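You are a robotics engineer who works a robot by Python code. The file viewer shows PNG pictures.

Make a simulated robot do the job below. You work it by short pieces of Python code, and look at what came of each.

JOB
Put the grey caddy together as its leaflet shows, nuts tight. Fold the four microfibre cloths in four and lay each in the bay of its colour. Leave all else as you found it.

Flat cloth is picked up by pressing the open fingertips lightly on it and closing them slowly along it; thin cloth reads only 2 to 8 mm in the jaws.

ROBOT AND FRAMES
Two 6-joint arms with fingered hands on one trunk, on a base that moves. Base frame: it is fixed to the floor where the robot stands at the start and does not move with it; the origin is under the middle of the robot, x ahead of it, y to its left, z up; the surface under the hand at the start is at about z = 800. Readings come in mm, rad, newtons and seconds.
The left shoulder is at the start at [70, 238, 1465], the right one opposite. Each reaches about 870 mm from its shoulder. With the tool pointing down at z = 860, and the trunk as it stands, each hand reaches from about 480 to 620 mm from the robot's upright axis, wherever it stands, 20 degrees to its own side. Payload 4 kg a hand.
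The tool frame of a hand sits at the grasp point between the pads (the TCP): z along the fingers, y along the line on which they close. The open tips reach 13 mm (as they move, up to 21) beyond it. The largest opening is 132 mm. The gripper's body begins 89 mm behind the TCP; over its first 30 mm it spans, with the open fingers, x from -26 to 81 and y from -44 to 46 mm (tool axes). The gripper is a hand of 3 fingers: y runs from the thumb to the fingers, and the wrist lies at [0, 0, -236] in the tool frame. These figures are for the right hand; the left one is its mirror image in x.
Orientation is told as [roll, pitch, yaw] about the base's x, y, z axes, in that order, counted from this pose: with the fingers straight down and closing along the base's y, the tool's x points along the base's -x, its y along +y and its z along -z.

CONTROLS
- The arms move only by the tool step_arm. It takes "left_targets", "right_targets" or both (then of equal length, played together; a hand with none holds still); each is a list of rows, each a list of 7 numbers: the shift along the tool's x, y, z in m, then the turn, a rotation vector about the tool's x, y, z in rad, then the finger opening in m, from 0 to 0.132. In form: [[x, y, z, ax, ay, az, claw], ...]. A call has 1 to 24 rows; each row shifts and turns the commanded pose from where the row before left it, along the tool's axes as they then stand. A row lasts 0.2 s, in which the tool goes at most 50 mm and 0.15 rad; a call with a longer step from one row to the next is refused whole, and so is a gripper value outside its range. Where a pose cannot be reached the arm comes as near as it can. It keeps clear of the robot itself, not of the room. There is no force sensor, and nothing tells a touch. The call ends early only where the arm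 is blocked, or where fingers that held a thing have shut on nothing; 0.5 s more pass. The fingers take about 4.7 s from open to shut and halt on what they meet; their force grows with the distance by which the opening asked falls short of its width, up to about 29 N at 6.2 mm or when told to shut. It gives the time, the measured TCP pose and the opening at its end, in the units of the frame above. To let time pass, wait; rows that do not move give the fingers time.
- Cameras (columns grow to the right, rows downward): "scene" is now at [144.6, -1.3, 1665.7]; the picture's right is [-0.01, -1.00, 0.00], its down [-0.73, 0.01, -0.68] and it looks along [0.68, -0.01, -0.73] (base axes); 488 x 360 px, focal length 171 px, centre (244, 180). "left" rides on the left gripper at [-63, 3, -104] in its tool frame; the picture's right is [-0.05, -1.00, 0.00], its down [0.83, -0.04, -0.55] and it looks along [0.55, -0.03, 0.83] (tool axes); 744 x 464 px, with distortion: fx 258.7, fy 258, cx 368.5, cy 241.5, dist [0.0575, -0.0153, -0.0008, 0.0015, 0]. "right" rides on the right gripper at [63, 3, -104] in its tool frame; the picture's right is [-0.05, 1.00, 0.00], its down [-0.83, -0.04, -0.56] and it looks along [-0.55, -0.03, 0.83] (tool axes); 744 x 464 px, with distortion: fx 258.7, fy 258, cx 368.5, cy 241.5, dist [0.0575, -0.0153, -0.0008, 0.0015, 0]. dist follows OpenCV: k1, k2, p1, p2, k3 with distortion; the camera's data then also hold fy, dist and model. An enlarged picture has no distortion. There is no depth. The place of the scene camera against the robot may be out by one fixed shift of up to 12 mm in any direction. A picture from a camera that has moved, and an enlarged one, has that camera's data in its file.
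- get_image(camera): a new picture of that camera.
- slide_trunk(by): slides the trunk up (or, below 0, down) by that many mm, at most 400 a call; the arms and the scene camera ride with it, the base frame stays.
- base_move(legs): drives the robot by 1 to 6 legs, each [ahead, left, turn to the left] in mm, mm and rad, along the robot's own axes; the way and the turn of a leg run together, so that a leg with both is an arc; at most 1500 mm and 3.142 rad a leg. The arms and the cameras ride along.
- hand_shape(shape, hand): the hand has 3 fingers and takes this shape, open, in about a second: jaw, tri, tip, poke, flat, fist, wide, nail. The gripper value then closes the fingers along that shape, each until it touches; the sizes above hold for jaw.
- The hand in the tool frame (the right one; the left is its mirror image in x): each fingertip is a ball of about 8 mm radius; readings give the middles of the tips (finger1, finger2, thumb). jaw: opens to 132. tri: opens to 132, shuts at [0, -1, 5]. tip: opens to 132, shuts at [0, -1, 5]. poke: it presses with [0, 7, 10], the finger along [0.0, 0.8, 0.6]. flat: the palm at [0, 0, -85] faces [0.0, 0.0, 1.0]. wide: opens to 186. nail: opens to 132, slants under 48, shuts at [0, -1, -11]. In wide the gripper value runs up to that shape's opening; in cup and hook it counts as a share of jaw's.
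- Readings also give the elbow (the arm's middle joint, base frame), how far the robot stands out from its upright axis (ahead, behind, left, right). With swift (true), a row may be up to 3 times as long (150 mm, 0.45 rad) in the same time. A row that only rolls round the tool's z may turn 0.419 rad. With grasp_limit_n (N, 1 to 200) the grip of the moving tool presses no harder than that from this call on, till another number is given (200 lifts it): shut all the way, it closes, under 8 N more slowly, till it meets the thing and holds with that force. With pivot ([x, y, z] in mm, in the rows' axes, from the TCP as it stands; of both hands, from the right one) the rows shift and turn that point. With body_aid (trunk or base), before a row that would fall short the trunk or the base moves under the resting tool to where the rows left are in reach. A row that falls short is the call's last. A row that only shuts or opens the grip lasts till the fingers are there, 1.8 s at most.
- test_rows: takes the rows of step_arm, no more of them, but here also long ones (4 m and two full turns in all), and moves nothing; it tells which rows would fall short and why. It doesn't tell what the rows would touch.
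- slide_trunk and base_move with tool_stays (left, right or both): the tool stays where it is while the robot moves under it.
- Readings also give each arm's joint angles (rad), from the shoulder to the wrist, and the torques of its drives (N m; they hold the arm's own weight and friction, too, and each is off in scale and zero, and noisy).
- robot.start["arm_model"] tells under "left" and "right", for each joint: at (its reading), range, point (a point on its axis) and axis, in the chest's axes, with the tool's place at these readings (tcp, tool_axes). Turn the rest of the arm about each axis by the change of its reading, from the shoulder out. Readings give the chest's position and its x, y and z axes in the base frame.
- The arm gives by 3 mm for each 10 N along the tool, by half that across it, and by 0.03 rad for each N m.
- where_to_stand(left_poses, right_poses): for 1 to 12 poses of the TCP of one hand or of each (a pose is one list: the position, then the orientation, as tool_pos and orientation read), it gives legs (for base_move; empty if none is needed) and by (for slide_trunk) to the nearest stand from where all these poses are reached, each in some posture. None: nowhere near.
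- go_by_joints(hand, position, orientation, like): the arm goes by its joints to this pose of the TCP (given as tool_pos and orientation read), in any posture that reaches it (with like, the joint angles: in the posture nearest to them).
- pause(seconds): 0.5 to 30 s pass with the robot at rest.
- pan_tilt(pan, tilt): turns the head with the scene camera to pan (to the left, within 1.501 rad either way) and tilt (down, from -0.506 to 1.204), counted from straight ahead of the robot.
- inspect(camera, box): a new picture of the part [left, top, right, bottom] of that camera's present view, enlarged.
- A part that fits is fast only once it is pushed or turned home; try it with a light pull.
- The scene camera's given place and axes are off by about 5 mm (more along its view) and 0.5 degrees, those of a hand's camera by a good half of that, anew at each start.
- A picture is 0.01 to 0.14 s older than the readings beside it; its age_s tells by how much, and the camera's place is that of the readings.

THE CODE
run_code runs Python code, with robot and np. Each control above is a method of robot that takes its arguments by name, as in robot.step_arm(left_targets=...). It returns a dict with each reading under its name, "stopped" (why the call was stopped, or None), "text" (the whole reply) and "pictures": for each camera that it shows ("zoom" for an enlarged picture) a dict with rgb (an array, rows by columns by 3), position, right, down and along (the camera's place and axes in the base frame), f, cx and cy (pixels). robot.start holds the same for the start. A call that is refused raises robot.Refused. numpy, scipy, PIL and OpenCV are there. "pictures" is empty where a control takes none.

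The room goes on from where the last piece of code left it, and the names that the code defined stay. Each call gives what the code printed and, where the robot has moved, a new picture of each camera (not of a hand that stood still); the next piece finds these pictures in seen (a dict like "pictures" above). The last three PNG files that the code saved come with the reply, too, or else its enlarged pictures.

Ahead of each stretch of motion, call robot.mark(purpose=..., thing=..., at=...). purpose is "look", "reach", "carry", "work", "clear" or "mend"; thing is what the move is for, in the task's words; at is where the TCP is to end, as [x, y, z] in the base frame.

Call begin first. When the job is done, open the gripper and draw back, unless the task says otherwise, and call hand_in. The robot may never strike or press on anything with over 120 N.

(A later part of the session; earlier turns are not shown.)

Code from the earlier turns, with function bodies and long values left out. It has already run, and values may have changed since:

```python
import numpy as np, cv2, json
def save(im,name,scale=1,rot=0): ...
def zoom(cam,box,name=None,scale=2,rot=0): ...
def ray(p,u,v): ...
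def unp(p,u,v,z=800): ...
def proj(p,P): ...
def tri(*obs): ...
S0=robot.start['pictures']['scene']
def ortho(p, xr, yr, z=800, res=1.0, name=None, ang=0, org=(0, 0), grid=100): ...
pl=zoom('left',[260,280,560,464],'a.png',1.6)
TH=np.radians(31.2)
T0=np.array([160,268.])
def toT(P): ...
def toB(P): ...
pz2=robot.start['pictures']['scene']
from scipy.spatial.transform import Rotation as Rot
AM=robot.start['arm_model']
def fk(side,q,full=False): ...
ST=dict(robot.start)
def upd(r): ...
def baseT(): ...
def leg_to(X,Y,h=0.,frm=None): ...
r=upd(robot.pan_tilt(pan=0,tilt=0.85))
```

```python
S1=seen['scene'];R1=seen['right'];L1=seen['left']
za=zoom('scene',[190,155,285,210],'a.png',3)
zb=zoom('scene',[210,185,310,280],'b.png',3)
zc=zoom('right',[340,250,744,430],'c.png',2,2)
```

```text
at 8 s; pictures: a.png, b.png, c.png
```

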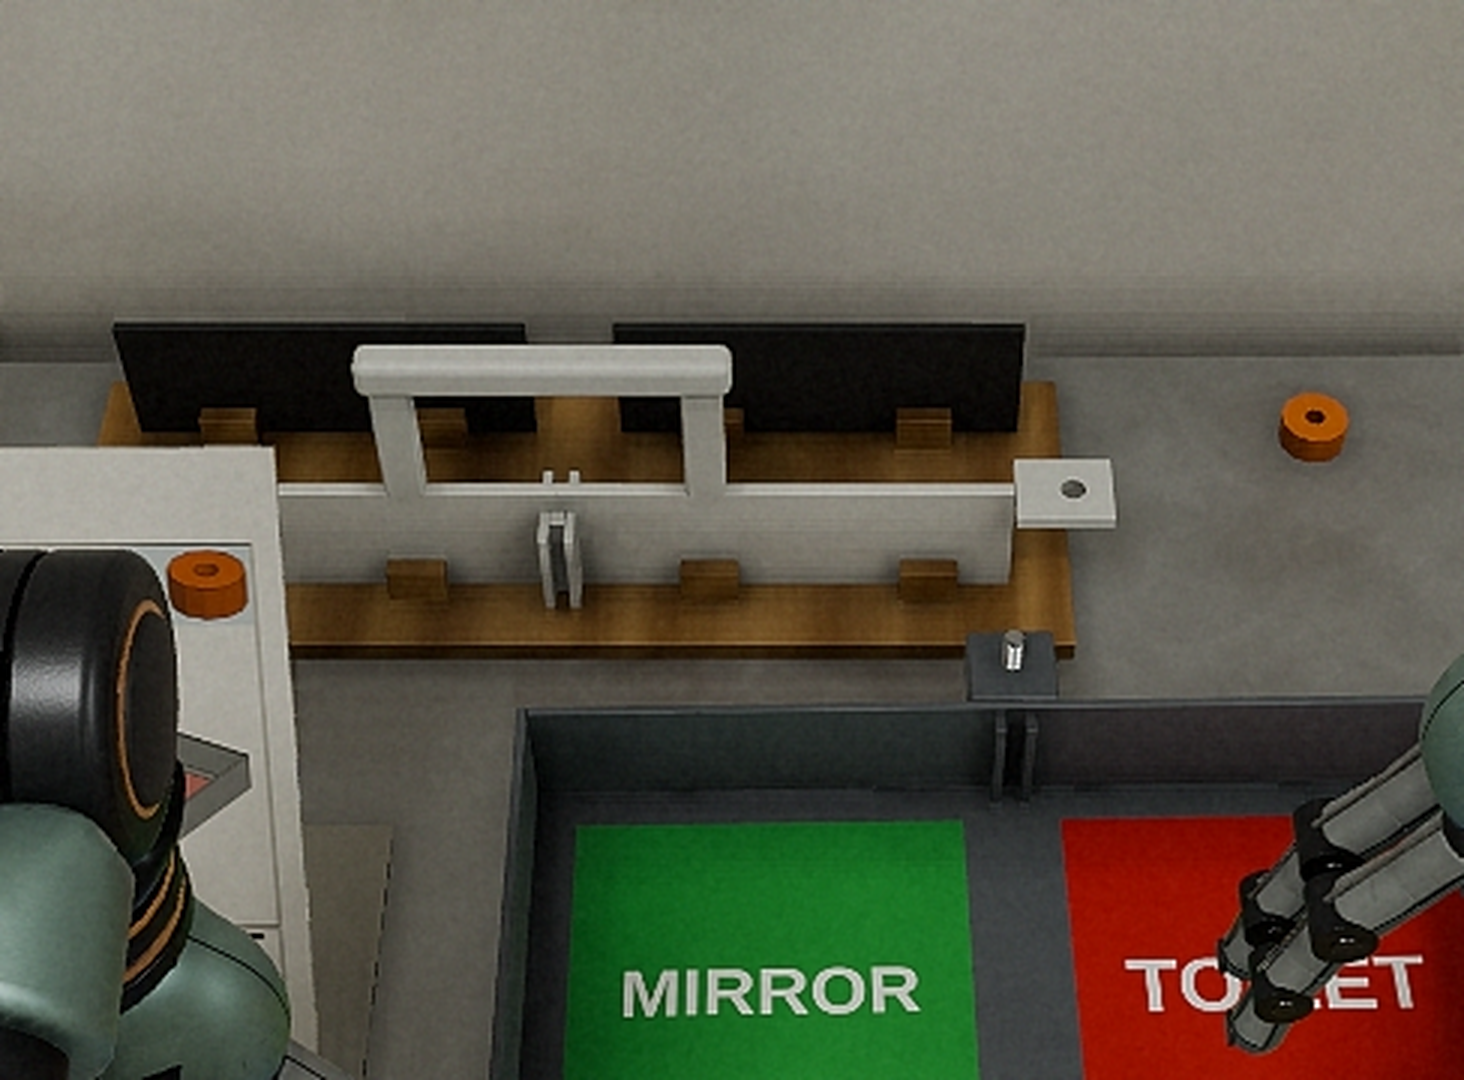

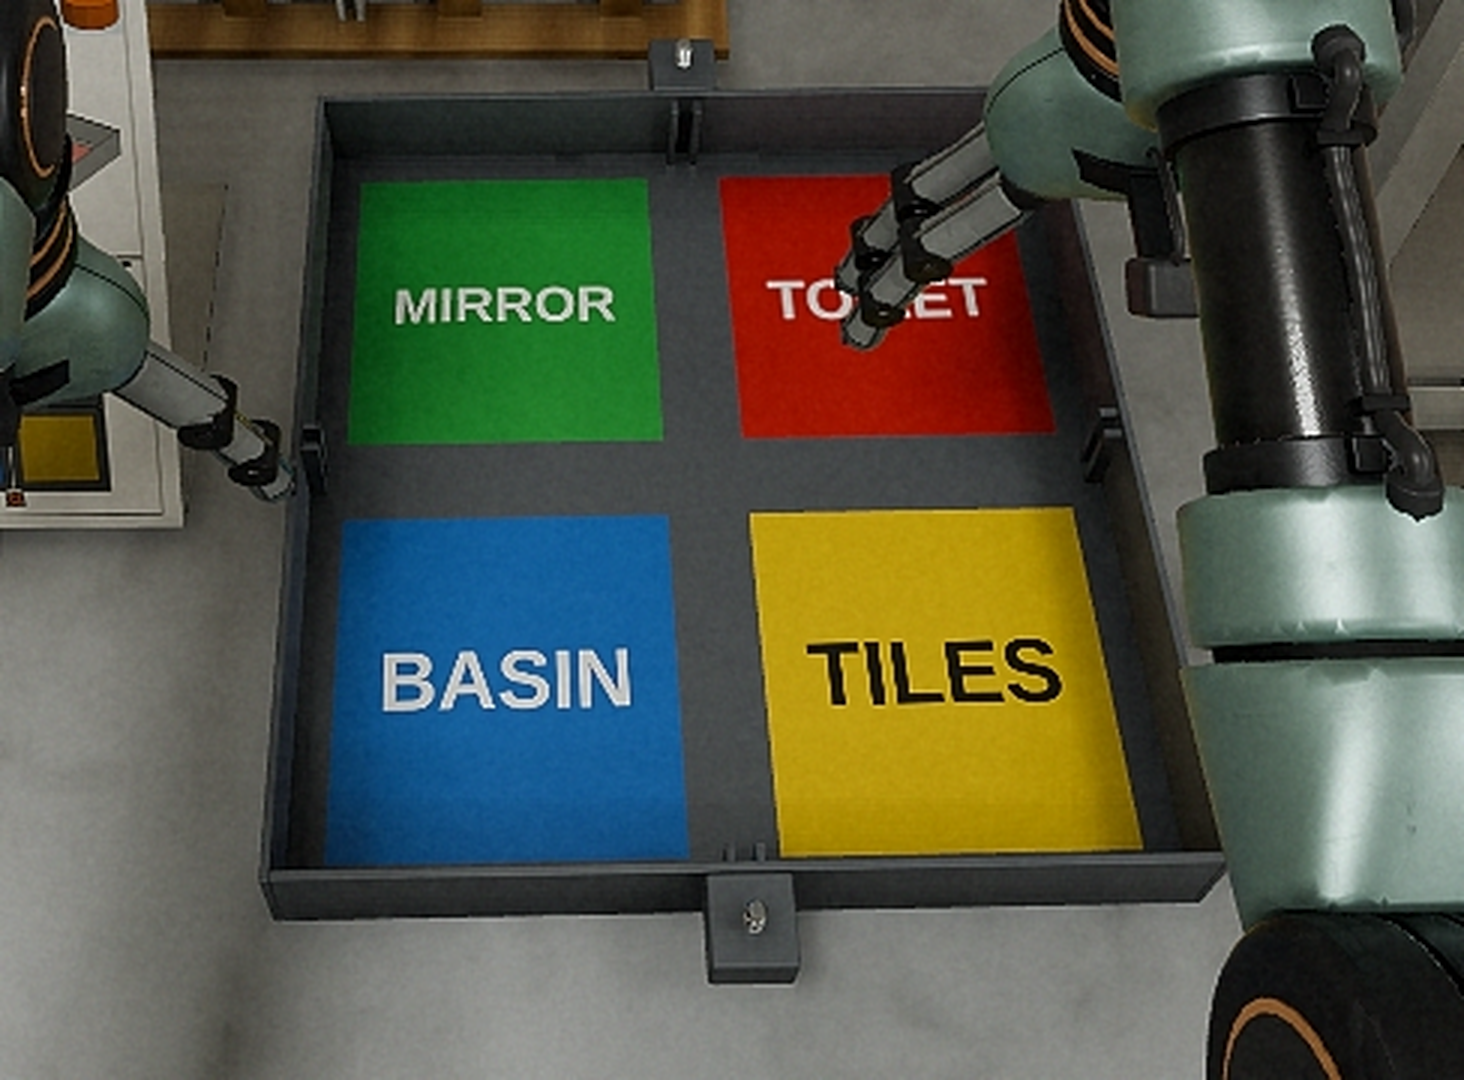

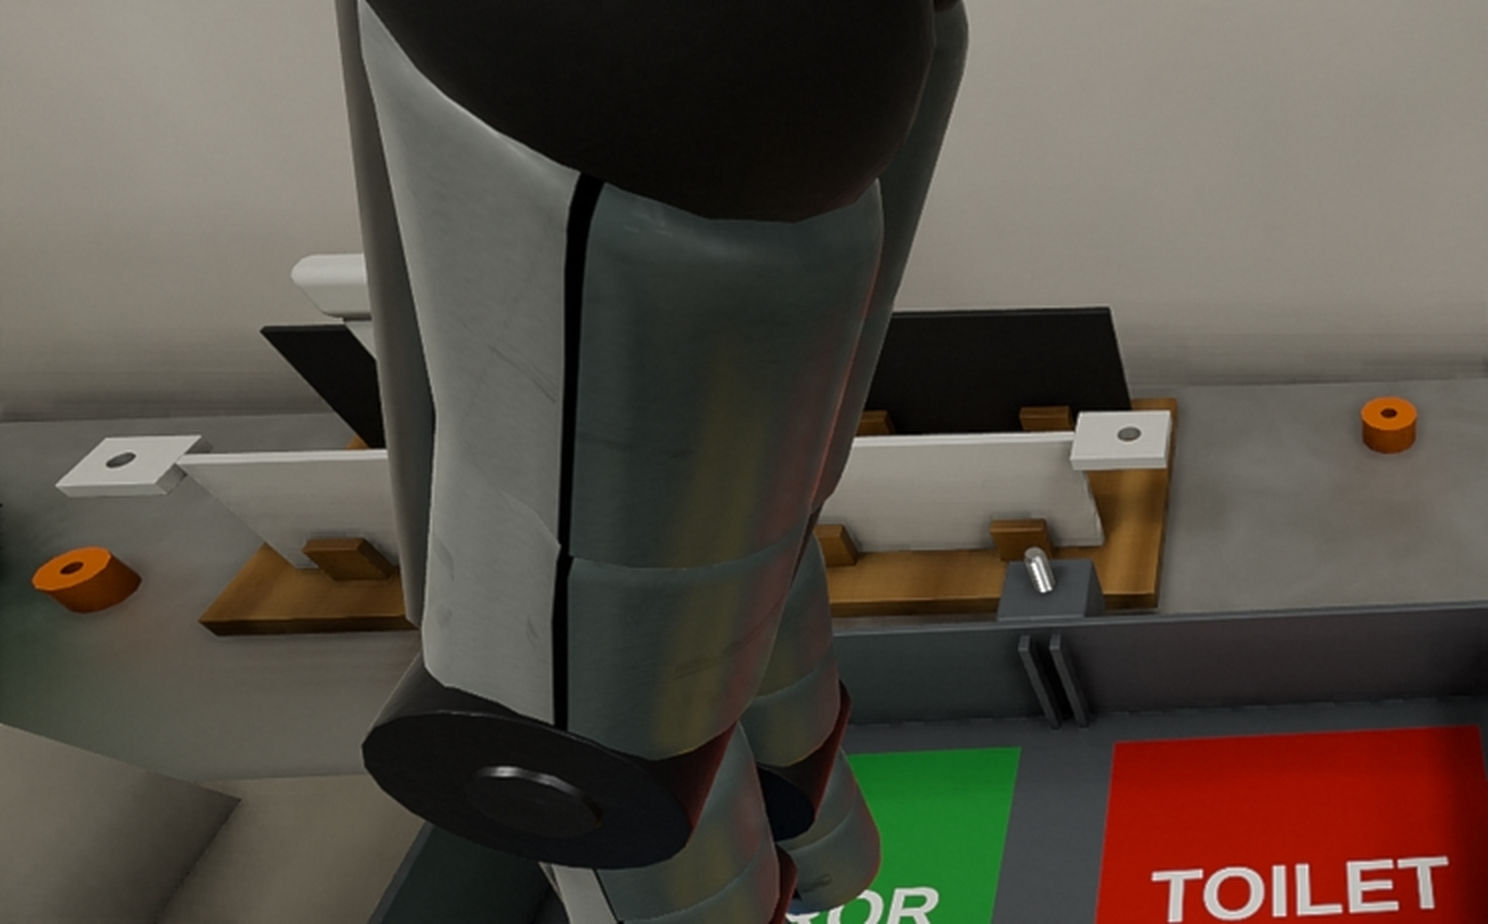

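```python
RT=Rot.from_euler('z',TH).as_matrix()
def picT(p):
    if p.get('isT'): return p
    q=dict(p);q['position']=toT(p['position'])
    for k in('right','down','along'): q[k]=RT.T@np.array(p[k])
    q['isT']=True;return q
def zoom(cam,box,name=None,scale=2,rot=0):
    p=picT(robot.inspect(camera=cam,box=[int(b) for b in box])['pictures']['zoom'])
    if name: save(p['rgb'],name,scale,rot)
    return p
def px(p,u,v,s,rot=0):
    # pixel in a saved picture -> (pic,u,v)
    H,W=p['rgb'].shape[:2];u=(u+.5)/s-.5;v=(v+.5)/s-.5
    if rot==2: u,v=W-1-u,H-1-v
    return (p,u,v)
za,zb,zc=map(picT,(za,zb,zc))
print({k:v for k,v in zc.items() if k!='rgb'})
F={'holeR':((1073,489),(1128,434)),'nutR top':((1314,416),(1389,412)),'studFar top':((1014,636),(1034,554)),'divR top right':((1025,324),(1111,309)),'divL top left':((114,324),(261,328)),'green far right':((962,821),(1020,747)),'red far left':((1062,820),(1114,743)),'handle left':((354,366),(293,272)),'rack far right':((1054,382),(1177,399)),'ear near left':((1018,519),(1072,456)),'blockL':((971,698),(997,621))}
for k,(a,b) in F.items():
    print(k,*tri(px(za,*a,3),px(zc,*b,2,2)))
print('holeL',unp(*px(zc,120,460,2,2),z=880),'nutL',unp(*px(zc,72,568,2,2),z=820))
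print(toT(ST['left_tool_pos']),toT(ST['right_tool_pos']))
```

```text
{'position': array([  166.9, -1298.9,  1126.1]), 'right': array([0.1, 1. , 0. ]), 'down': array([ 0.8, -0. ,  0.6]), 'along': array([ 0.6, -0. , -0.8]), 'f': 501.2, 'cx': 55.1, 'cy': 43.8, 'age_s': 0.085, 'isT': True}
holeR [  556.8 -1209.4   859.3] [2.0, 2.0]
nutR top [  646.9 -1327.3   806.1] [3.0, 3.0]
studFar top [  478.3 -1181.    862. ] [1.5, 1.5]
divR top right [  645.8 -1194.5   865.6] [2.5, 2.5]
divL top left [ 643.6 -805.2  868.9] [2.1, 2.1]
green far right [  438.9 -1161.5   793.4] [1.1, 1.1]
red far left [  438.8 -1201.2   794. ] [1.0, 1.0]
handle left [ 552.5 -927.7  937.2] [2.4, 2.4]
rack far right [  676.  -1213.    798.4] [2.6, 2.6]
ear near left [  541.8 -1186.7   859.1] [2.7, 2.7]
blockL [  461.4 -1164.1   844.2] [1.1, 1.1]
holeL [ 532.6 -822.8  880. ] nutL [ 543.1 -734.9  820. ]
[ 187.2 -930.9  968.1] [  229.7 -1302.7  1022.5]
at 8 s; pictures: none, as the robot has not moved
```

```python
from scipy.optimize import least_squares
from scipy.ndimage import map_coordinates, gaussian_filter
def rays(p,uv):
    uv=np.array(uv,float).reshape(-1,2)+PIXOFF
    f=p['f'];fy=p.get('fy',f)
    if p.get('dist') is not None:
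        K=np.array([[f,0,p['cx']],[0,fy,p['cy']],[0,0,1.]])
        xy=cv2.undistortPointsIter(uv[:,None,:],K,np.array(p['dist'],float),None,None,(3,50,1e-9))[:,0]
    else: xy=np.stack([(uv[:,0]-p['cx'])/f,(uv[:,1]-p['cy'])/fy],-1)
    return np.c_[xy,np.ones(len(xy))]
PIXOFF=0.5
def camR(p):
    M=np.stack([p['right'],p['down'],p['along']],1);U,_,Vt=np.linalg.svd(M);return U@Vt
_proj0=proj
def proj(p,P): return _proj0(p,P)-PIXOFF
def ray(p,u,v):
    d=camR(p)@rays(p,[[u,v]])[0];return np.array(p['position'],float),d/np.linalg.norm(d)
def hsv(im): return cv2.cvtColor(np.ascontiguousarray(im),cv2.COLOR_RGB2HSV).astype(int)
HUE=dict(red=0,yellow=24,green=66,blue=104)
def cmask(im,c,smin=130,vmin=35,dh=None):
    h=hsv(im);d=np.abs((h[...,0]-HUE[c]+90)%180-90)
    return (d<=(dh or dict(red=7,yellow=7,green=16,blue=12)[c]))&(h[...,1]>smin)&(h[...,2]>vmin)
LAB=dict(green=(1,1),red=(1,-1),blue=(-1,1),yellow=(-1,-1))
def lab_edges(p,tray,geo,zf,search=12):
    # returns list of (sx,sy,edge,u,v)
    im=p['rgb'].astype(float);H,W=im.shape[:2];out=[]
    c,s=np.cos(tray[2]),np.sin(tray[2])
    def w(x,y): return np.array([tray[0]+c*x-s*y,tray[1]+s*x+c*y,zf])
    xi,xo,yi,yo=geo
    chroma=im.max(2)-im.min(2)
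    for col,(sx,sy) in LAB.items():
        m=cmask(p['rgb'],col).astype(float)
        for e in range(4):
            for t in np.linspace(.08,.92,10):
                if e<2: x=(xi,xo)[e];y=yi+t*(yo-yi);n=((-1,0),(1,0))[e];tt=(0,1)
                else: y=(yi,yo)[e-2];x=xi+t*(xo-xi);n=((0,-1),(0,1))[e-2];tt=(1,0)
                P=np.array([w(sx*x,sy*y),w(sx*(x+n[0]),sy*(y+n[1])),w(sx*(x+tt[0]),sy*(y+tt[1]))])
                if ((P-p['position'])@p['along']).min()<20: continue
                cc=(P[0]-p['position'])@camR(p)
                if np.hypot(cc[0],cc[1])/cc[2]>1.6: continue
                a,b,d=proj(p,P);tv=(d-a)/np.linalg.norm(d-a);nv=np.array([-tv[1],tv[0]])
                if nv@(b-a)<0: nv=-nv
                L=max(5,search*abs(nv@(b-a)));ss=np.arange(-L-3,L+3,.25)
                pts=a+ss[:,None]*nv
                if pts.min()<2 or pts[:,0].max()>W-3 or pts[:,1].max()>H-3: continue
                prof=np.mean([map_coordinates(chroma,[pts[:,1]+k*tv[1],pts[:,0]+k*tv[0]],order=1) for k in(-2,-1,0,1,2)],0)
                mm=map_coordinates(m,[pts[:,1],pts[:,0]],order=1)
                hi,lo=np.median(prof[:8]),np.median(prof[-8:])
                if mm[:8].min()<.9 or mm[-8:].max()>.1 or hi-lo<25: continue
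                k=np.where((prof[:-1]>=(hi+lo)/2)&(prof[1:]<(hi+lo)/2))[0]
                if len(k)!=1: continue
                k=k[0];sk=ss[k]+.25*(prof[k]-(hi+lo)/2)/(prof[k]-prof[k+1])
                out.append((sx,sy,e,*(a+sk*nv)))
    return np.array(out).reshape(-1,5)
for n,uv in dict(g1=(361,183),g2=(647,178),g3=(663,439),g4=(348,444),b1=(343,520),b2=(668,515),y1=(750,512),y2=(1073,507),r1=(719,177),r2=(744,437),r3=(1055,432)).items():
    print(n,unp(*px(zb,*uv,3),z=800))
```

```text
g1 [  430.1 -1009.8   800. ]
g2 [  432.9 -1162.    800. ]
g3 [  281.8 -1164.4   800. ]
g4 [  279.5 -1012.8   800. ]
b1 [  240.9 -1013.    800. ]
b2 [  243.1 -1165.2   800. ]
y1 [  244.5 -1203.7   800. ]
y2 [  246.6 -1355.7   800. ]
r1 [  433.5 -1200.4   800. ]
r2 [  282.7 -1203.5   800. ]
r3 [  285.  -1353.9   800. ]
at 8 s; pictures: none, as the robot has not moved
```

```python
CAL={c:np.zeros(6) for c in('scene','left','right')}
def cor(p,cal=None):
    # corrected copy of a raw T picture
    raw=p.get('raw',p);e=(cal or CAL)[raw['cam']];R=camR(raw)
    R2=R@Rot.from_rotvec(e[3:]).as_matrix();q=dict(raw)
    q['position']=raw['position']+R@e[:3];q['right'],q['down'],q['along']=R2.T;q['raw']=raw
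    return q
def tag(p,cam):
    q=picT(p);q=dict(q);q['cam']=cam;return cor(q)
def zoom(cam,box,name=None,scale=2,rot=0):
    p=tag(robot.inspect(camera=cam,box=[int(b) for b in box])['pictures']['zoom'],cam)
    if name: save(p['rgb'],name,scale,rot)
    return p
def pic(cam,name=None,scale=2,rot=0):
    p=tag(upd(robot.get_image(camera=cam))['pictures'][cam],cam)
    if name: save(p['rgb'],name,scale,rot)
    return p
za=tag(za,'scene');zb=tag(zb,'scene');zc=tag(zc,'right');S1=tag(S1,'scene');R1=tag(R1,'right');L1=tag(L1,'left')
TRAY={0:np.array([263.,-1184,0.015])};GEO=np.array([19.,171,19,171]);ZF=800.
OBS=[]   # label edge observations
PTS=[]   # (name,pic,u,v,sigma_px)
def addlab(p,ep=0,search=12):
    p=cor(p);e=lab_edges(p,TRAY[ep],GEO,ZF,search)
    if len(e)>5: OBS.append(dict(p=p['raw'],ep=ep,e=e,r=rays(p,e[:,3:])))
    return len(e)
zr=zoom('right',[300,60,640,280]);zl=zoom('left',[420,0,744,250])
for p in(zb,S1,R1,L1,zr,zl): print(addlab(p,search=16))
def labres(o,cal,tray,geo,zf):
    p=cor(o['p'],cal);d=o['r']@camR(p).T;t=(zf-p['position'][2])/d[:,2];P=p['position']+d*t[:,None]
    c,s=np.cos(tray[2]),np.sin(tray[2]);x=c*(P[:,0]-tray[0])+s*(P[:,1]-tray[1]);y=-s*(P[:,0]-tray[0])+c*(P[:,1]-tray[1])
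    e=o['e'];k=e[:,2].astype(int)
    return np.where(k<2,x*e[:,0],y*e[:,1])-geo[k]
def BA(verbose=True,fixcal=False):
    global GEO,ZF
    eps=sorted(TRAY);names=sorted({n for n,*_ in PTS if sum(m==n for m,*_ in PTS)>=2})
    X0=[tri(*[(cor(p),u,v) for m,p,u,v,s in PTS if m==n])[0] for n in names]
    x0=np.r_[CAL['scene'],CAL['left'],CAL['right'],GEO,ZF,np.ravel([TRAY[e] for e in eps]),np.ravel(X0)]
    def un(x):
        cal=dict(scene=x[:6],left=x[6:12],right=x[12:18]);k=23+3*len(eps)
        return cal,x[18:22],x[22],dict(zip(eps,x[23:k].reshape(-1,3))),dict(zip(names,x[k:].reshape(-1,3)))
    def f(x,det=False):
        cal,geo,zf,tr,X=un(x);R=[]
        for o in OBS: R.append(labres(o,cal,tr[o['ep']],geo,zf)/(0.6*np.sqrt(max(len(o['e']),8)/8)))
        for n,p,u,v,s in PTS:
            if n in X:
                q=cor(p,cal);oo,d=ray(q,u,v);w=X[n]-oo;R.append(np.cross(d,w)/np.hypot(0.5,s*np.linalg.norm(w)/q['f']))
        for g in EXTRA: R.append(g(cal,X,zf))
        R.append(cal['scene']/np.array([7,7,8,.008,.008,.008]))
        for c in('left','right'): R.append(cal[c]/np.array([2,2,3,.005,.005,.005]))
        R.append([(zf-804)/6])
        return np.concatenate(R)
    sc=np.ones(len(x0));sc[[3,4,5,9,10,11,15,16,17]]=.002;sc[25:23+3*len(eps):3]=.002
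    s=least_squares(f,x0,x_scale=sc,loss='soft_l1')
    cal,GEO,ZF,tr,X=un(s.x);CAL.update(cal);TRAY.update(tr);W3.update(X)
    if verbose:
        for c in CAL: print(c,CAL[c][:3],np.round(np.degrees(CAL[c][3:]),2).tolist())
        print('geo',GEO,'zf',round(ZF,1),{e:np.round(t,4).tolist() for e,t in TRAY.items()})
        print([(o['p']['cam'][0],len(o['e']),round(float(np.sqrt(np.mean(labres(o,CAL,TRAY[o['ep']],GEO,ZF)**2))),2)) for o in OBS])
        for n in names: print(n,X[n],tri(*[(cor(p),u,v) for m,p,u,v,s in PTS if m==n])[1])
EXTRA=[];W3={}
for k,(a,b) in F.items():
    PTS.append((k,*px(za,*a,3),0.7));PTS.append((k,*px(zc,*b,2,2),0.7))
BA()
```

```text
148
111
116
56
102
60
scene [ 0.5 -1.7  3.3] [0.18, 0.26, 0.21]
left [0.3 1.5 1. ] [-0.07, 0.17, 0.01]
right [0.4 0.7 2.1] [-0.28, -0.14, 0.04]
geo [ 19.4 169.5  19.3 168.6] zf 804.0 {0: [266.2641, -1187.2209, 0.01]}
[('s', 148, 0.59), ('s', 111, 2.52), ('r', 116, 0.37), ('l', 56, 1.21), ('r', 102, 0.31), ('l', 60, 0.23)]
blockL [  459.3 -1168.2   851.6] [0.6, 0.6]
divL top left [ 643.7 -812.8  873.6] [0.2, 0.2]
divR top right [  643.3 -1198.4   871.7] [0.0, 0.0]
ear near left [  539.7 -1190.5   865.6] [0.6, 0.6]
green far right [  436.6 -1165.8   802.9] [0.1, 0.1]
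handle left [ 553.  -933.5  940.7] [0.2, 0.2]
holeR [  554.4 -1212.9   865.8] [0.2, 0.2]
nutR top [  644.  -1329.8   813.3] [0.5, 0.5]
rack far right [  672.  -1216.9   806.6] [0.2, 0.2]
red far left [  435.3 -1204.8   804.7] [0.3, 0.3]
studFar top [  476.3 -1184.7   868.8] [0.3, 0.3]
at 8 s; pictures: 022_zoom.png, 023_zoom.png
```

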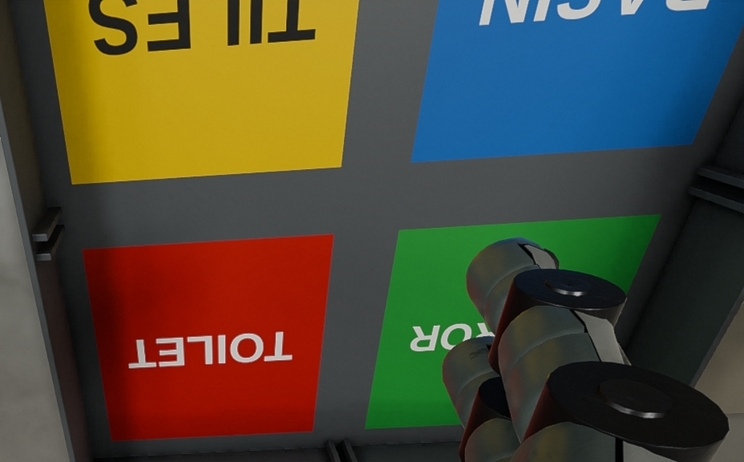

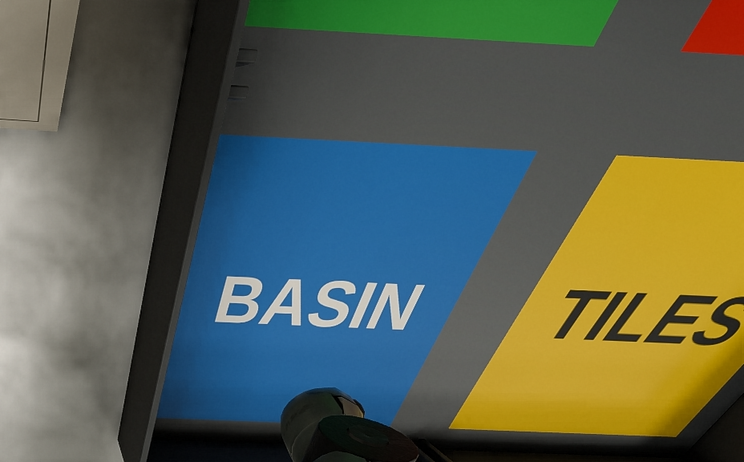

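```python
for PIXOFF in (0.0,0.5,-0.5):
    for o in OBS:o['r']=rays(o['p'],o['e'][:,3:])
    print(PIXOFF);BA()
```

```text
0.0
scene [ 1.  -2.5  2.9] [0.03, 0.32, 0.21]
left [0.4 1.7 1.2] [-0.12, 0.14, 0.02]
right [0.6 0.8 2. ] [-0.23, -0.15, 0.01]
geo [ 19.3 169.7  19.3 169. ] zf 803.1 {0: [265.8351, -1187.4062, 0.0096]}
[('s', 148, 0.63), ('s', 111, 2.68), ('r', 116, 0.42), ('l', 56, 1.24), ('r', 102, 0.29), ('l', 60, 0.27)]
blockL [  456.9 -1169.2   852.9] [0.3, 0.3]
divL top left [ 641.6 -814.2  873.4] [0.1, 0.1]
divR top right [  640.1 -1199.3   872.5] [0.0, 0.0]
ear near left [  536.8 -1191.4   866.7] [0.7, 0.7]
green far right [  434.2 -1166.9   804.2] [0.2, 0.2]
handle left [ 551.2 -934.7  940.6] [0.3, 0.3]
holeR [  551.2 -1213.7   867. ] [0.2, 0.2]
nutR top [  639.7 -1330.    815.1] [0.3, 0.3]
rack far right [  668.3 -1217.7   807.9] [0.2, 0.2]
red far left [  432.6 -1205.7   806.5] [0.0, 0.0]
studFar top [  473.6 -1185.7   870.1] [0.2, 0.2]
0.5
scene [ 0.5 -1.7  3.3] [0.18, 0.26, 0.21]
left [0.3 1.5 1. ] [-0.07, 0.17, 0.01]
right [0.4 0.7 2.1] [-0.28, -0.14, 0.04]
geo [ 19.4 169.5  19.3 168.6] zf 804.0 {0: [266.2641, -1187.2209, 0.01]}
[('s', 148, 0.59), ('s', 111, 2.52), ('r', 116, 0.37), ('l', 56, 1.21), ('r', 102, 0.31), ('l', 60, 0.23)]
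blockL [  459.3 -1168.2   851.6] [0.6, 0.6]
divL top left [ 643.7 -812.8  873.6] [0.2, 0.2]
divR top right [  643.3 -1198.4   871.7] [0.0, 0.0]
ear near left [  539.7 -1190.5   865.6] [0.6, 0.6]
green far right [  436.6 -1165.8   802.9] [0.1, 0.1]
handle left [ 553.  -933.5  940.7] [0.2, 0.2]
holeR [  554.4 -1212.9   865.8] [0.2, 0.2]
nutR top [  644.  -1329.8   813.3] [0.5, 0.5]
rack far right [  672.  -1216.9   806.6] [0.2, 0.2]
red far left [  435.3 -1204.8   804.7] [0.3, 0.3]
studFar top [  476.3 -1184.7   868.8] [0.3, 0.3]
-0.5
scene [ 2.2 -2.1  4.1] [-0.07, 0.33, 0.24]
left [0.8 2.  1.3] [-0.19, 0.12, 0.03]
right [1.3 0.9 2.1] [-0.2, -0.14, 0.0]
geo [ 19.2 169.3  19.2 168.9] zf 803.2 {0: [265.3257, -1187.2155, 0.0095]}
[('s', 148, 1.21), ('s', 111, 3.37), ('r', 116, 0.55), ('l', 56, 1.27), ('r', 102, 0.36), ('l', 60, 0.35)]
blockL [  453.7 -1169.9   855.1] [0.1, 0.1]
divL top left [ 638.6 -816.4  874.4] [0.0, 0.0]
divR top right [  635.8 -1199.8   874.2] [0.1, 0.1]
ear near left [  533.  -1192.    868.8] [0.7, 0.7]
green far right [  431.2 -1167.6   806.7] [0.5, 0.5]
handle left [ 548.5 -936.4  941.4] [0.4, 0.4]
holeR [  547.1 -1214.1   869.2] [0.2, 0.2]
nutR top [  634.5 -1329.4   817.9] [0.1, 0.1]
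rack far right [  663.6 -1218.1   810.1] [0.2, 0.2]
red far left [  429.3 -1206.2   809.4] [0.3, 0.3]
studFar top [  470.1 -1186.3   872.3] [0.1, 0.1]
at 8 s; pictures: none, as the robot has not moved
```

```python
PIXOFF=0.5
OBS[:]=[o for o in OBS if o['p']['f']>300]
for o in OBS:
    o['r']=rays(o['p'],o['e'][:,3:]);k=np.abs(labres(o,CAL,TRAY[0],GEO,ZF))<1.5;o['e']=o['e'][k];o['r']=o['r'][k]
BA(False)
RD=np.diag([-1.,1,-1])
def Rz(a): return Rot.from_euler('z',a).as_matrix()
def ori(yaw=0,tilt=0,az=0):
    # tool down, turned by yaw (deg); then fingers leaned by tilt (deg) toward azimuth az (deg, 0=+X)
    a=np.radians(az);ax=np.array([np.sin(a),-np.cos(a),0])
    return Rot.from_rotvec(ax*np.radians(tilt)).as_matrix()@Rz(np.radians(yaw))@RD
def meas(s):
    return toT(ST[s+'_tool_pos']),RT.T@Rot.from_euler('xyz',ST[s+'_orientation']).as_matrix()@RD
def chestT():
    return toT(ST['chest position']),RT.T@np.array(ST['chest axes']).T
def stand(X,Y,z,h=0.): return np.array([X,Y,z],float),Rz(h)
IDX=[0,1,3,4,5,6]
_A={s:(np.array(AM[s]['axis']),np.array(AM[s]['point']),np.array(AM[s]['at']),np.array(AM[s]['tcp']),np.array(AM[s]['tool_axes']).T,np.array(AM[s]['range'])) for s in AM}
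def rodr(a,t):
    K=np.array([[0,-a[2],a[1]],[a[2],0,-a[0]],[-a[1],a[0],0]]);return np.eye(3)+np.sin(t)*K+(1-np.cos(t))*K@K
def fk(side,q,full=False):
    A,Pn,at,tcp,TA,_=_A[side];R=np.eye(3);t=np.zeros(3);pts=[];axs=[]
    for i in range(7):
        pts.append(R@Pn[i]+t);axs.append(R@A[i])
        if i==2: continue
        Ri=rodr(A[i]/np.linalg.norm(A[i]),q[i]-at[i]);t=t+R@(Pn[i]-Ri@Pn[i]);R=R@Ri
    return (R@tcp+t,R@TA,np.array(pts),np.array(axs)) if full else (R@tcp+t,R@TA)
def logR(R): return cv2.Rodrigues(R)[0].ravel()
def ik(side,P,R,q0=None,ch=None,it=60):
    c,Rc=ch or chestT();Pc=Rc.T@(np.array(P,float)-c);Rt=Rc.T@R
    q=np.array(ST[side+'_joint angles'] if q0 is None else q0,float);rg=_A[side][5]
    for k in range(it):
        p,r,pts,ax=fk(side,q,True);e=np.r_[(Pc-p)/300,logR(Rt@r.T)]
        if np.linalg.norm(e)<3e-4: break
        J=np.vstack([np.cross(ax[IDX],p-pts[IDX]).T/300,ax[IDX].T])
        dq=J.T@np.linalg.solve(J@J.T+1e-3*np.eye(6),e);dq*=min(1,.35/np.abs(dq).max())
        q[IDX]+=dq;q=np.clip(q,rg[:,0],rg[:,1])
    mg=np.minimum(q-rg[:,0],rg[:,1]-q)[IDX].min()
    return q,float(np.linalg.norm(e)*300),float(mg)
def armpts(side,q,ch=None):
    c,Rc=ch or chestT();p,r,pts,ax=fk(side,q,True);return (np.vstack([pts[[1,3,5]],p])@Rc.T)+c
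def chk(side,poses,ch=None,q0=None):
    q=q0
    for P,R in poses:
        q,e,m=ik(side,P,R,q,ch,120);a=armpts(side,q,ch)
        print(np.round(P),'err %.1f margin %.2f'%(e,m),np.round(q[IDX],2).tolist(),'elbow',a[1].round())
    return q
for ch in [stand(-100,-950,1330),stand(-60,-950,1400),stand(-60,-1000,1350)]:
    print(ch[0])
    chk('right',[((553,-1003,935),ori(-90)),((553,-1003,1060),ori(-90)),((266,-1187,1050),ori(0)),((266,-1187,930),ori(0)),((644,-1330,806),ori(0)),((476,-1187,870),ori(0)),((643,-1110,860),ori(-90))],ch)
```

```text
[-100. -950. 1330.]
[  553 -1003   935] err 0.1 margin 0.10 [1.1, -0.3, 0.4, -0.14, -1.52, 0.28] elbow [  253. -1093.  1218.]
[  553 -1003  1060] err 0.0 margin 0.08 [1.13, -0.33, 0.72, -0.14, -1.88, 0.25] elbow [  254. -1085.  1230.]
[  266 -1187  1050] err 307.7 margin 0.00 [0.42, 0.24, 2.46, 0.74, -2.01, -0.96] elbow [  122. -1263.  1059.]
[  266 -1187   930] err 72.7 margin 0.00 [-0.01, -0.0, 2.21, -0.0, -2.01, -1.57] elbow [   -8. -1186.  1010.]
[  644 -1330   806] err 110.8 margin 0.07 [1.1, 0.17, 0.11, 0.09, -1.18, -1.81] elbow [  262. -1242.  1216.]
[  476 -1187   870] err 1418.1 margin 0.00 [2.97, 0.58, 0.03, -2.86, -2.01, -1.45] elbow [  -17. -1364.  1599.]
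[  643 -1110   860] err 1366.3 margin 0.00 [2.97, 0.3, 0.03, -2.86, -2.01, 3.0] elbow [  -11. -1283.  1637.]
[ -60. -950. 1400.]
[  553 -1003   935] err 0.0 margin 0.08 [0.83, -0.32, 0.66, -0.21, -1.52, 0.25] elbow [  251. -1087.  1217.]
[  553 -1003  1060] err 0.1 margin 0.03 [0.85, -0.37, 1.0, -0.25, -1.88, 0.2] elbow [  252. -1073.  1227.]
[  266 -1187  1050] err 180.6 margin 0.00 [0.01, -0.01, 2.47, -0.01, -2.01, -1.58] elbow [   40. -1185.  1081.]
[  266 -1187   930] err 0.0 margin 0.07 [-0.24, -0.0, 2.17, -0.0, -1.93, -1.57] elbow [  -40. -1186.  1082.]
[  644 -1330   806] err 107.2 margin 0.04 [1.01, 0.17, 0.07, 0.11, -1.07, -1.82] elbow [  291. -1242.  1260.]
[  476 -1187   870] err 1461.2 margin 0.00 [2.97, 0.57, 0.03, -2.86, -2.01, -1.35] elbow [   23. -1362.  1671.]
[  643 -1110   860] err 1391.3 margin 0.00 [2.97, 0.42, 0.03, -2.86, -2.01, 3.0] elbow [   27. -1319.  1694.]
[  -60. -1000.  1350.]
[  553 -1003   935] err 6.7 margin 0.00 [0.9, -0.4, 0.66, -0.25, -1.6, 0.32] elbow [  256. -1112.  1191.]
[  553 -1003  1060] err 37.0 margin 0.00 [0.97, -0.4, 0.92, -0.27, -1.93, 0.29] elbow [  267. -1112.  1210.]
[  266 -1187  1050] err 262.3 margin 0.00 [0.19, -0.4, 2.48, -1.25, -2.01, -2.48] elbow [   91. -1112.  1066.]
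[  266 -1187   930] err 8.2 margin 0.00 [-0.2, -0.37, 2.27, -0.41, -2.01, -1.83] elbow [  -22. -1122.  1052.]
[  644 -1330   806] err 73.8 margin 0.35 [0.92, 0.12, 0.38, 0.08, -1.29, -1.72] elbow [  278. -1276.  1183.]
[  476 -1187   870] err 0.0 margin 0.23 [0.41, -0.12, 1.36, -0.11, -1.78, -1.54] elbow [  161. -1199.  1071.]
[  643 -1110   860] err 58.6 margin 0.23 [0.99, -0.17, 0.38, -0.1, -1.37, 0.2] elbow [  287. -1182.  1204.]
at 8 s; pictures: none, as the robot has not moved
```

```python
za,zb,zc=cor(za),cor(zb),cor(zc)
print('nutL',unp(*px(zc,72,568,2,2),z=814),'holeL',unp(*px(zc,120,460,2,2),z=866))
zd=zoom('scene',[100,160,230,250],'a.png',3)
ze=zoom('scene',[170,240,400,360],'b.png',2.5)
zf_=zoom('scene',[0,160,230,345],'c.png',2.5)
```

```text
nutL [ 553.9 -725.   814. ] holeL [ 556.5 -796.8  866. ]
at 8 s; pictures: a.png, b.png, c.png
```

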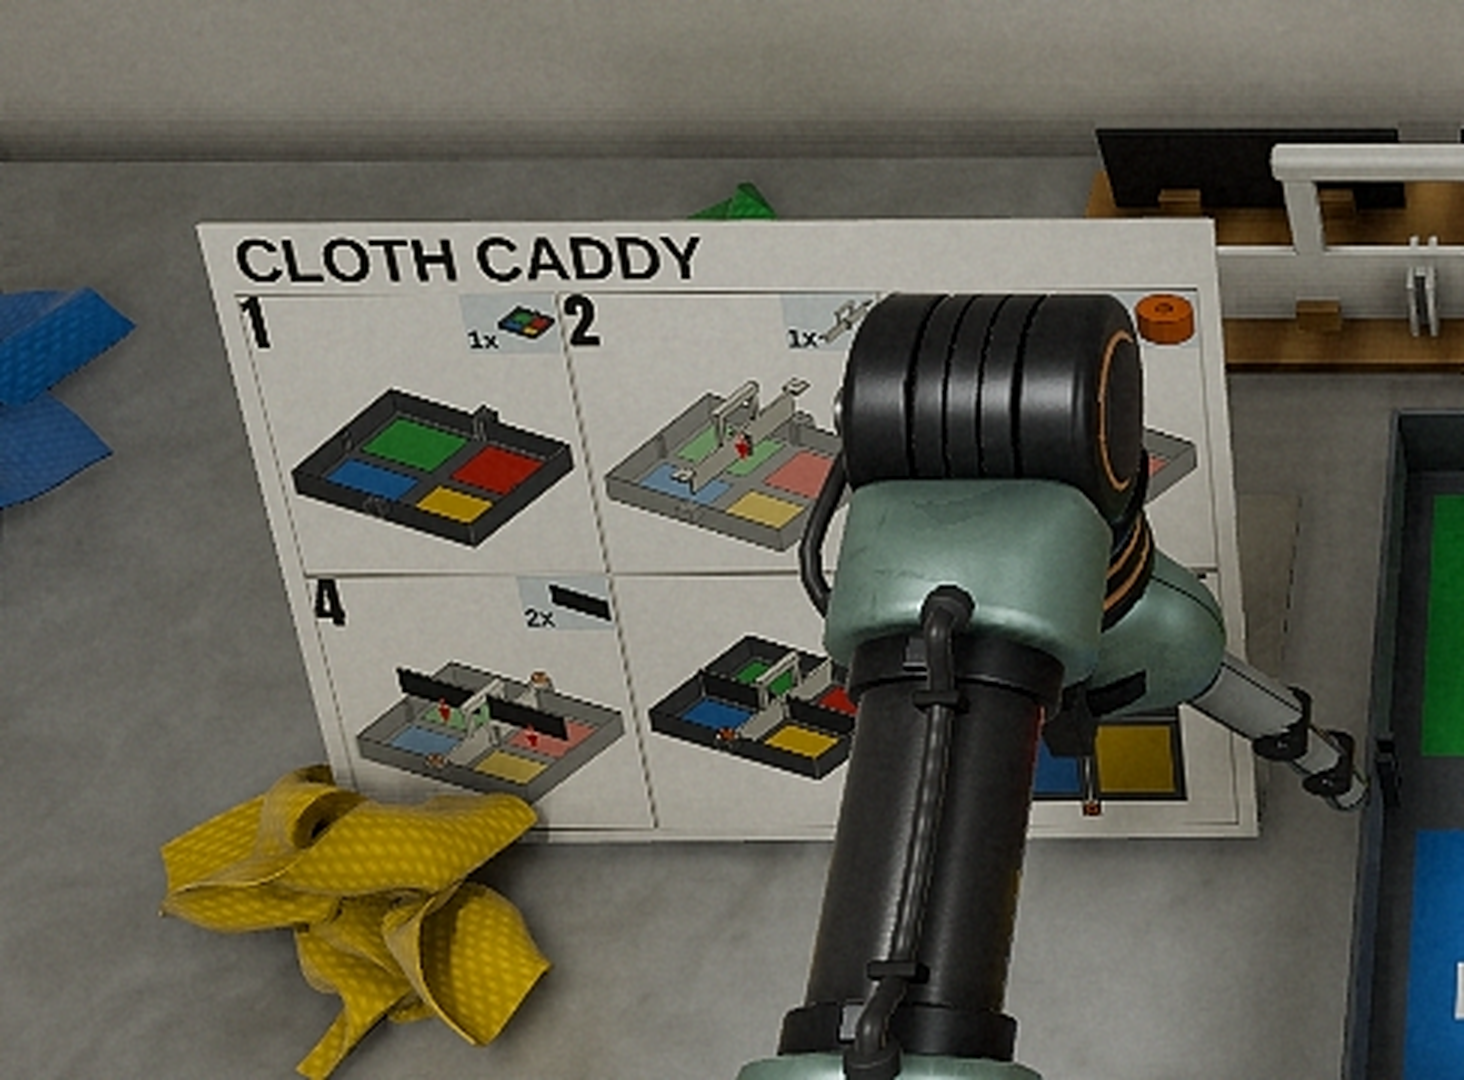

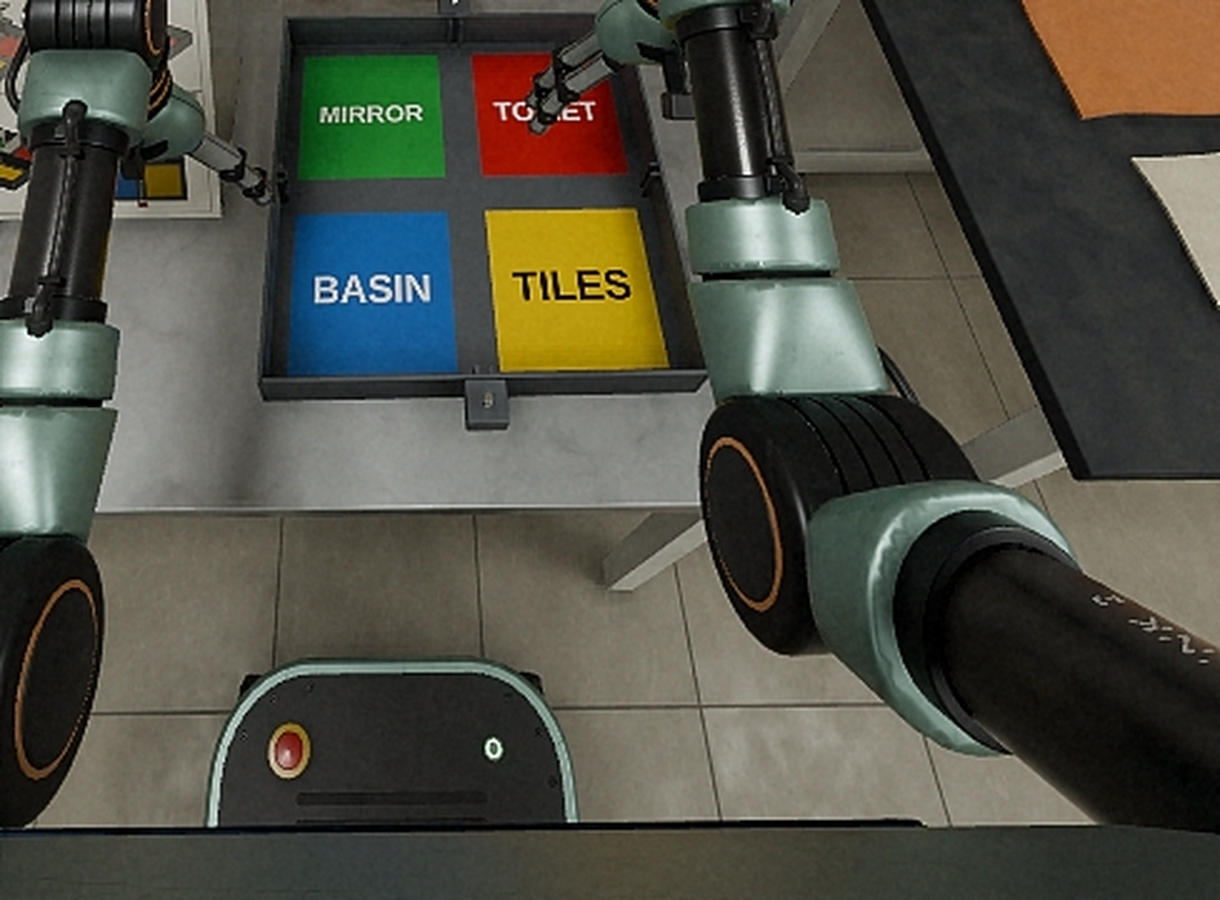

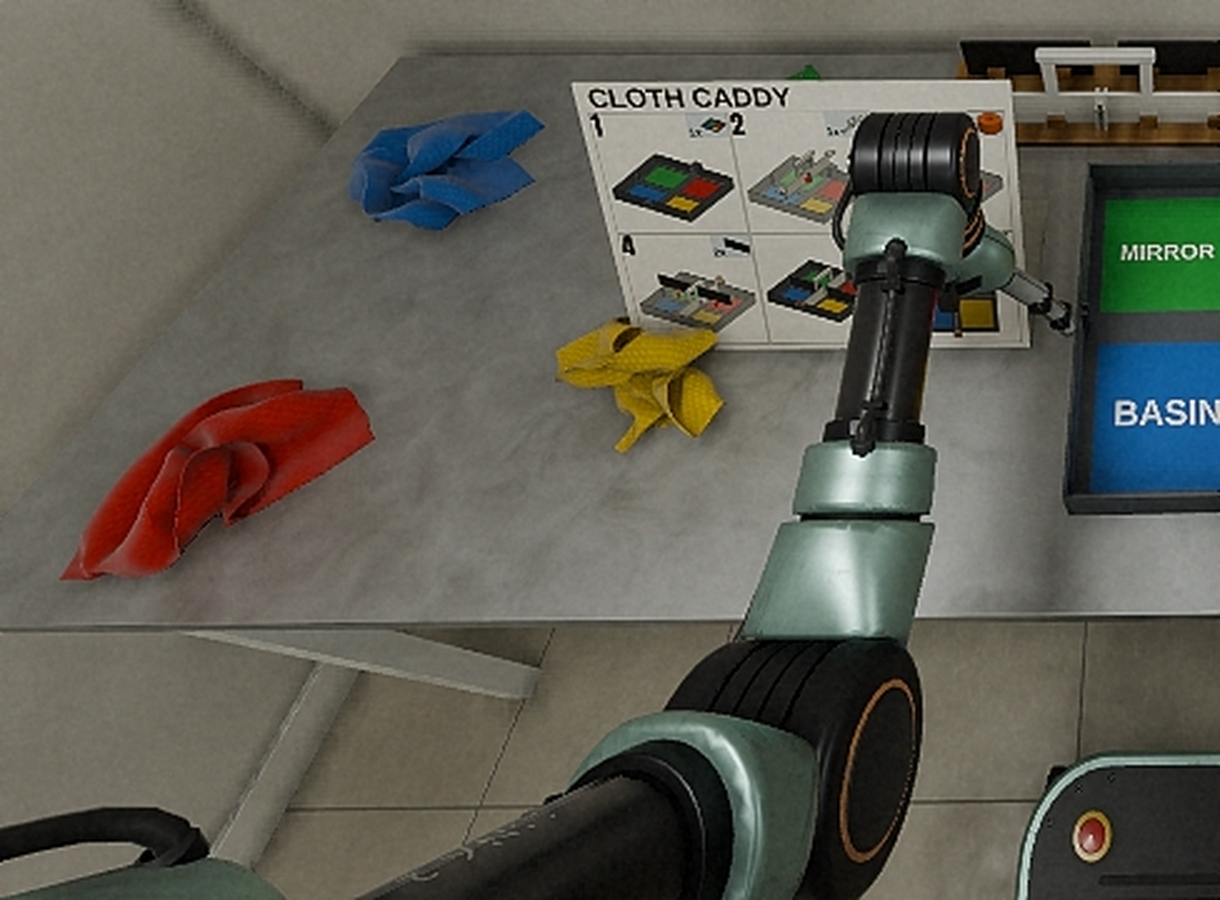

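```python
S0=tag(robot.start['pictures']['scene'],'scene')
def zoom_from(p,box):
    H,W=p['rgb'].shape[:2];s=min(W/(box[2]-box[0]),H/(box[3]-box[1]));q=dict(p)
    return s
# top corners of the leaflet: first-stand enlargement (box 235,140,300,200 -> x2)
def s0px(u,v,box=(235,140,300,200),W=976,H=720):
    s=min(W/(box[2]-box[0]),H/(box[3]-box[1]));cx=(box[0]+box[2])/2;cy=(box[1]+box[3])/2
    return (S0,cx+(u-W/2)/s-.5,cy+(v-H/2)/s-.5)
print('TL',tri(px(zd,196,223,3),s0px(117,374)),'TR',tri(px(zd,1214,218,3),s0px(856,60)))
print('BR',unp(*px(zd,1257,836,3)),'wedge',unp(*px(zd,1299,494,3)))
print('legR',unp(*px(ze,612,590,2.5),z=0),unp(*px(ze,633,590,2.5),z=0),'legL',unp(*px(zf_,530,698,2.5),z=0),unp(*px(zf_,540,670,2.5),z=0))
print('edge',unp(*px(ze,100,511,2.5)),unp(*px(ze,690,505,2.5)),unp(*px(zf_,5,627,2.5)),'back',unp(*px(zf_,402,57,2.5)),unp(*px(zd,600,158,3)),'left edge',unp(*px(zf_,0,515,2.5)))
print('left wall',unp(*px(zf_,290,805,2.5),z=0),unp(*px(zf_,320,662,2.5),z=0))
for z in(200,300,400):print('base',unp(*px(ze,205,822,2.5),z=z),unp(*px(ze,580,822,2.5),z=z),unp(*px(ze,390,657,2.5),z=z))
print('wrist',unp(*px(zd,845,380,3),z=1204),unp(*px(zd,1140,380,3),z=1204),unp(*px(zd,990,294,3),z=1215),'tube',unp(*px(zd,835,850,3),z=1185),unp(*px(zd,1027,850,3),z=1185),unp(*px(zd,830,640,3),z=1200),armpts('left',ST['left_joint angles']))
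```

```text
TL (array([ 389.3, -522.5, 1072.3]), [0.3, 0.3]) TR (array([ 389.7, -944.6, 1070.2]), [1.1, 1.1])
BR [ 243.  -941.4  800. ] wedge [ 437.4 -941.2  800. ]
legR [   16.3 -1442.      0. ] [   16.1 -1473.5     0. ] legL [ 14.3 -43.2   0. ] [ 52.1 -40.3  -0. ]
edge [ -10.1 -872.6  800. ] [   -9.5 -1356.4   800. ] [-12.3 -64.9 800. ] back [690.5  15.  800. ] [ 693.8 -477.9  800. ] left edge [ 80.   25.1 800. ]
left wall [-116.2  254.1    0. ] [ 66.  331.9   0. ]
base [-221.2 -892.8  200. ] [ -224.5 -1328.1   200. ] [  -71.9 -1108.5   200. ]
base [-216.7 -907.7  300. ] [ -219.8 -1313.2   300. ] [  -77.6 -1108.6   300. ]
base [-212.2 -922.6  400. ] [ -215.  -1298.4   400. ] [  -83.3 -1108.8   400. ]
wrist [ 202.6 -879.5 1204. ] [ 201.9 -968.3 1204. ] [ 226.9 -920.7 1215. ] tube [  62.5 -907.3 1185. ] [  62.1 -957.3 1185. ] [ 116.  -896.5 1200. ] [[-228.5 -871.  1465.3]
 [-129.5 -925.1 1163.8]
 [ 184.4 -930.7 1205.7]
 [ 184.1 -930.7  969.3]]
at 8 s; pictures: none, as the robot has not moved
```

```python
from scipy.spatial.transform import Slerp
GR={s:0.132 for s in('left','right')}
def interp(way,n,ease=True):
    # way: list of (P,R); returns n poses along it (corners rounded a little)
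    Ps=np.array([w[0] for w in way],float);Rs=Rot.from_matrix([w[1] for w in way])
    seg=np.maximum(np.linalg.norm(np.diff(Ps,axis=0),axis=1)/50,(Rs[:-1].inv()*Rs[1:]).magnitude()/.15)+1e-6
    s=np.r_[0,np.cumsum(seg)];t=np.arange(1,n+1)/n
    if ease and n>=4:
        v=np.ones(n);v[0]=.65;v[-1]=.55;t=np.cumsum(v)/v.sum()
    t=np.clip(t*s[-1],0,s[-1]);P=np.stack([np.interp(t,s,Ps[:,i]) for i in range(3)],1)
    return list(zip(P,Slerp(s,Rs)(t).as_matrix()))
def plen(way,step=45,astep=.135):
    Ps=np.array([w[0] for w in way],float);Rs=Rot.from_matrix([w[1] for w in way])
    return float(np.maximum(np.linalg.norm(np.diff(Ps,axis=0),axis=1)/step,(Rs[:-1].inv()*Rs[1:]).magnitude()/astep).sum())
def torows(start,poses,g):
    P,R=start;rows=[]
    for i,(P2,R2) in enumerate(poses):
        rows.append([*(R.T@(np.array(P2)-P)/1000),*logR(R.T@R2),g[i] if np.ndim(g) else g]);P,R=np.array(P2),R2
    return [[float(x) for x in r] for r in rows]
def simulate(s,poses,ch=None,q=None):
    worst=0;mm=9;qs=[]
    for P,R in poses:
        q,e,m=ik(s,P,R,q,ch);worst=max(worst,e);mm=min(mm,m);qs.append(q)
    return worst,mm,qs
def show(*ss):
    for s in ss or('left','right'):
        P,R=meas(s);e=Rot.from_matrix(R@RD).as_euler('xyz',degrees=True)
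        print(s,P,'rpy',e,'grip',ST[s+'_grip_width'],'q',np.round(np.array(ST[s+'_joint angles'])[IDX],2).tolist())
def play(plan,grips={},force=False,**kw):
    # plan: side -> list of poses (equal length)
    for s in plan:
        w,m,_=simulate(s,plan[s])
        if w>4 and not force: raise Exception(f'{s} path out of reach by {w:.0f}')
    rows={}
    for s in plan:
        g=grips.get(s);g=GR[s] if g is None else np.array(g)/1000
        rows[s]=torows(meas(s),plan[s],g);GR[s]=rows[s][-1][6]
    n=len(next(iter(rows.values())));k=int(np.ceil(n/24));r=None
    for part in np.array_split(np.arange(n),k):
        r=upd(robot.step_arm(**{s+'_targets':[rows[s][i] for i in part] for s in rows},**kw))
        if r['stopped']: print(r['text'][:300]);break
    return r
def go(left=None,right=None,gl=None,gr=None,step=45,astep=.135,n=None,ease=True,**kw):
    ways={s:[meas(s)]+[(np.array(P,float),R) for P,R in w] for s,w in(('left',left),('right',right)) if w is not None}
    L=max(plen(w,step,astep) for w in ways.values())
    N=max(n or 1,int(np.ceil(L+(0.8 if L>3 and ease else 0))))
    return play({s:interp(w,N,ease) for s,w in ways.items()},dict(left=gl,right=gr),**kw)
def mark(purpose,thing,P): robot.mark(purpose=purpose,thing=thing,at=[float(x) for x in toB(P)])
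def drive(X,Y,h=0.,**kw):
    r=upd(robot.base_move(legs=[leg_to(X,Y,h)],**kw));print('base',np.round(baseT(),3).tolist());return r
def trunk(z,**kw):
    r=upd(robot.slide_trunk(by=float(z-ST['chest position'][2]),**kw));return r
b=baseT();A=np.array([-20,-915]);off=np.r_[b[:2]-A,0]
chk('right',[((553,-1003,1000),ori(-90)),((553,-1003,930),ori(-90)),((553,-1003,1020),ori(-90)),((470,-1200,1020),ori(-50))],stand(*A,1465))
chk('left',[((500,-720,1130),ori(0,30))],stand(*A,1465))
mark('reach','handle divider',(553,-1003,1000))
go(left=[(np.array([500,-720,1130])+off,ori(0,30))],right=[(np.array([553,-1003,1000])+off,ori(-90))],gr=60,gl=60)
show()
pr=zoom('right',[100,0,744,400]);print(addlab(pr));pl=zoom('left',[200,0,744,340]);print(addlab(pl))
BA()
```

```text
[  553 -1003  1000] err 0.0 margin 0.09 [0.59, -0.31, 1.08, -0.26, -1.69, 0.14] elbow [  241. -1056.  1228.]
[  553 -1003   930] err 0.0 margin 0.13 [0.61, -0.27, 0.82, -0.22, -1.46, 0.19] elbow [  249. -1067.  1231.]
[  553 -1003  1020] err 0.0 margin 0.08 [0.59, -0.32, 1.14, -0.27, -1.75, 0.13] elbow [  241. -1053.  1230.]
[  470 -1200  1020] err 0.1 margin 0.07 [0.29, 0.15, 1.65, 0.15, -1.94, -0.69] elbow [  165. -1199.  1170.]
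[ 500 -720 1130] err 0.0 margin 0.16 [0.14, -0.24, 2.12, -0.22, -1.72, 1.45] elbow [ 119. -753. 1161.]
left [ 191.  -928.7  991.1] rpy [ 0.1 -4.1 -0.1] grip 60.9 q [0.19, -0.18, 1.68, -0.19, -1.8, 1.55]
right [  238.5 -1280.3  1018.9] rpy [  0.    0.2 -19.5] grip 53.5 q [0.42, -0.18, 1.46, -0.17, -1.88, -1.21]
104
83
scene [ 1.2 -1.2 -0.1] [0.13, 0.16, 0.27]
left [0.1 1.9 1.7] [-0.13, 0.16, 0.0]
right [1.7 0.1 2. ] [-0.18, -0.08, 0.08]
geo [ 19.  168.9  19.  168.4] zf 804.7 {0: [264.9543, -1186.001, 0.0098]}
numpy/_core/fromnumeric.py:3860: RuntimeWarning: Mean of empty slice.
  return _methods._mean(a, axis=axis, dtype=dtype,
numpy/_core/_methods.py:144: RuntimeWarning: invalid value encountered in scalar divide
  ret = ret.dtype.type(ret / rcount)
[('s', 0, nan), ('r', 93, 0.11), ('l', 56, 0.24), ('r', 104, 1.34), ('l', 83, 0.79)]
blockL [  456.9 -1167.2   852.4] [0.4, 0.4]
divL top left [ 643.3 -810.5  872.9] [0.1, 0.1]
divR top right [  641.2 -1197.3   871.6] [0.1, 0.1]
ear near left [  537.2 -1189.4   866.1] [0.6, 0.6]
green far right [  434.1 -1164.8   803.8] [0.2, 0.2]
handle left [ 552.2 -931.9  940.2] [0.3, 0.3]
holeR [  551.7 -1211.8   866.3] [0.3, 0.3]
nutR top [  641.  -1328.2   813.8] [0.1, 0.1]
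rack far right [  669.5 -1215.6   806.8] [0.1, 0.1]
red far left [  432.4 -1203.7   806.1] [0.0, 0.0]
studFar top [  473.7 -1183.7   869.6] [0.2, 0.2]
at 10 s; pictures: scene, right, left, 028_zoom.png, 029_zoom.png
```

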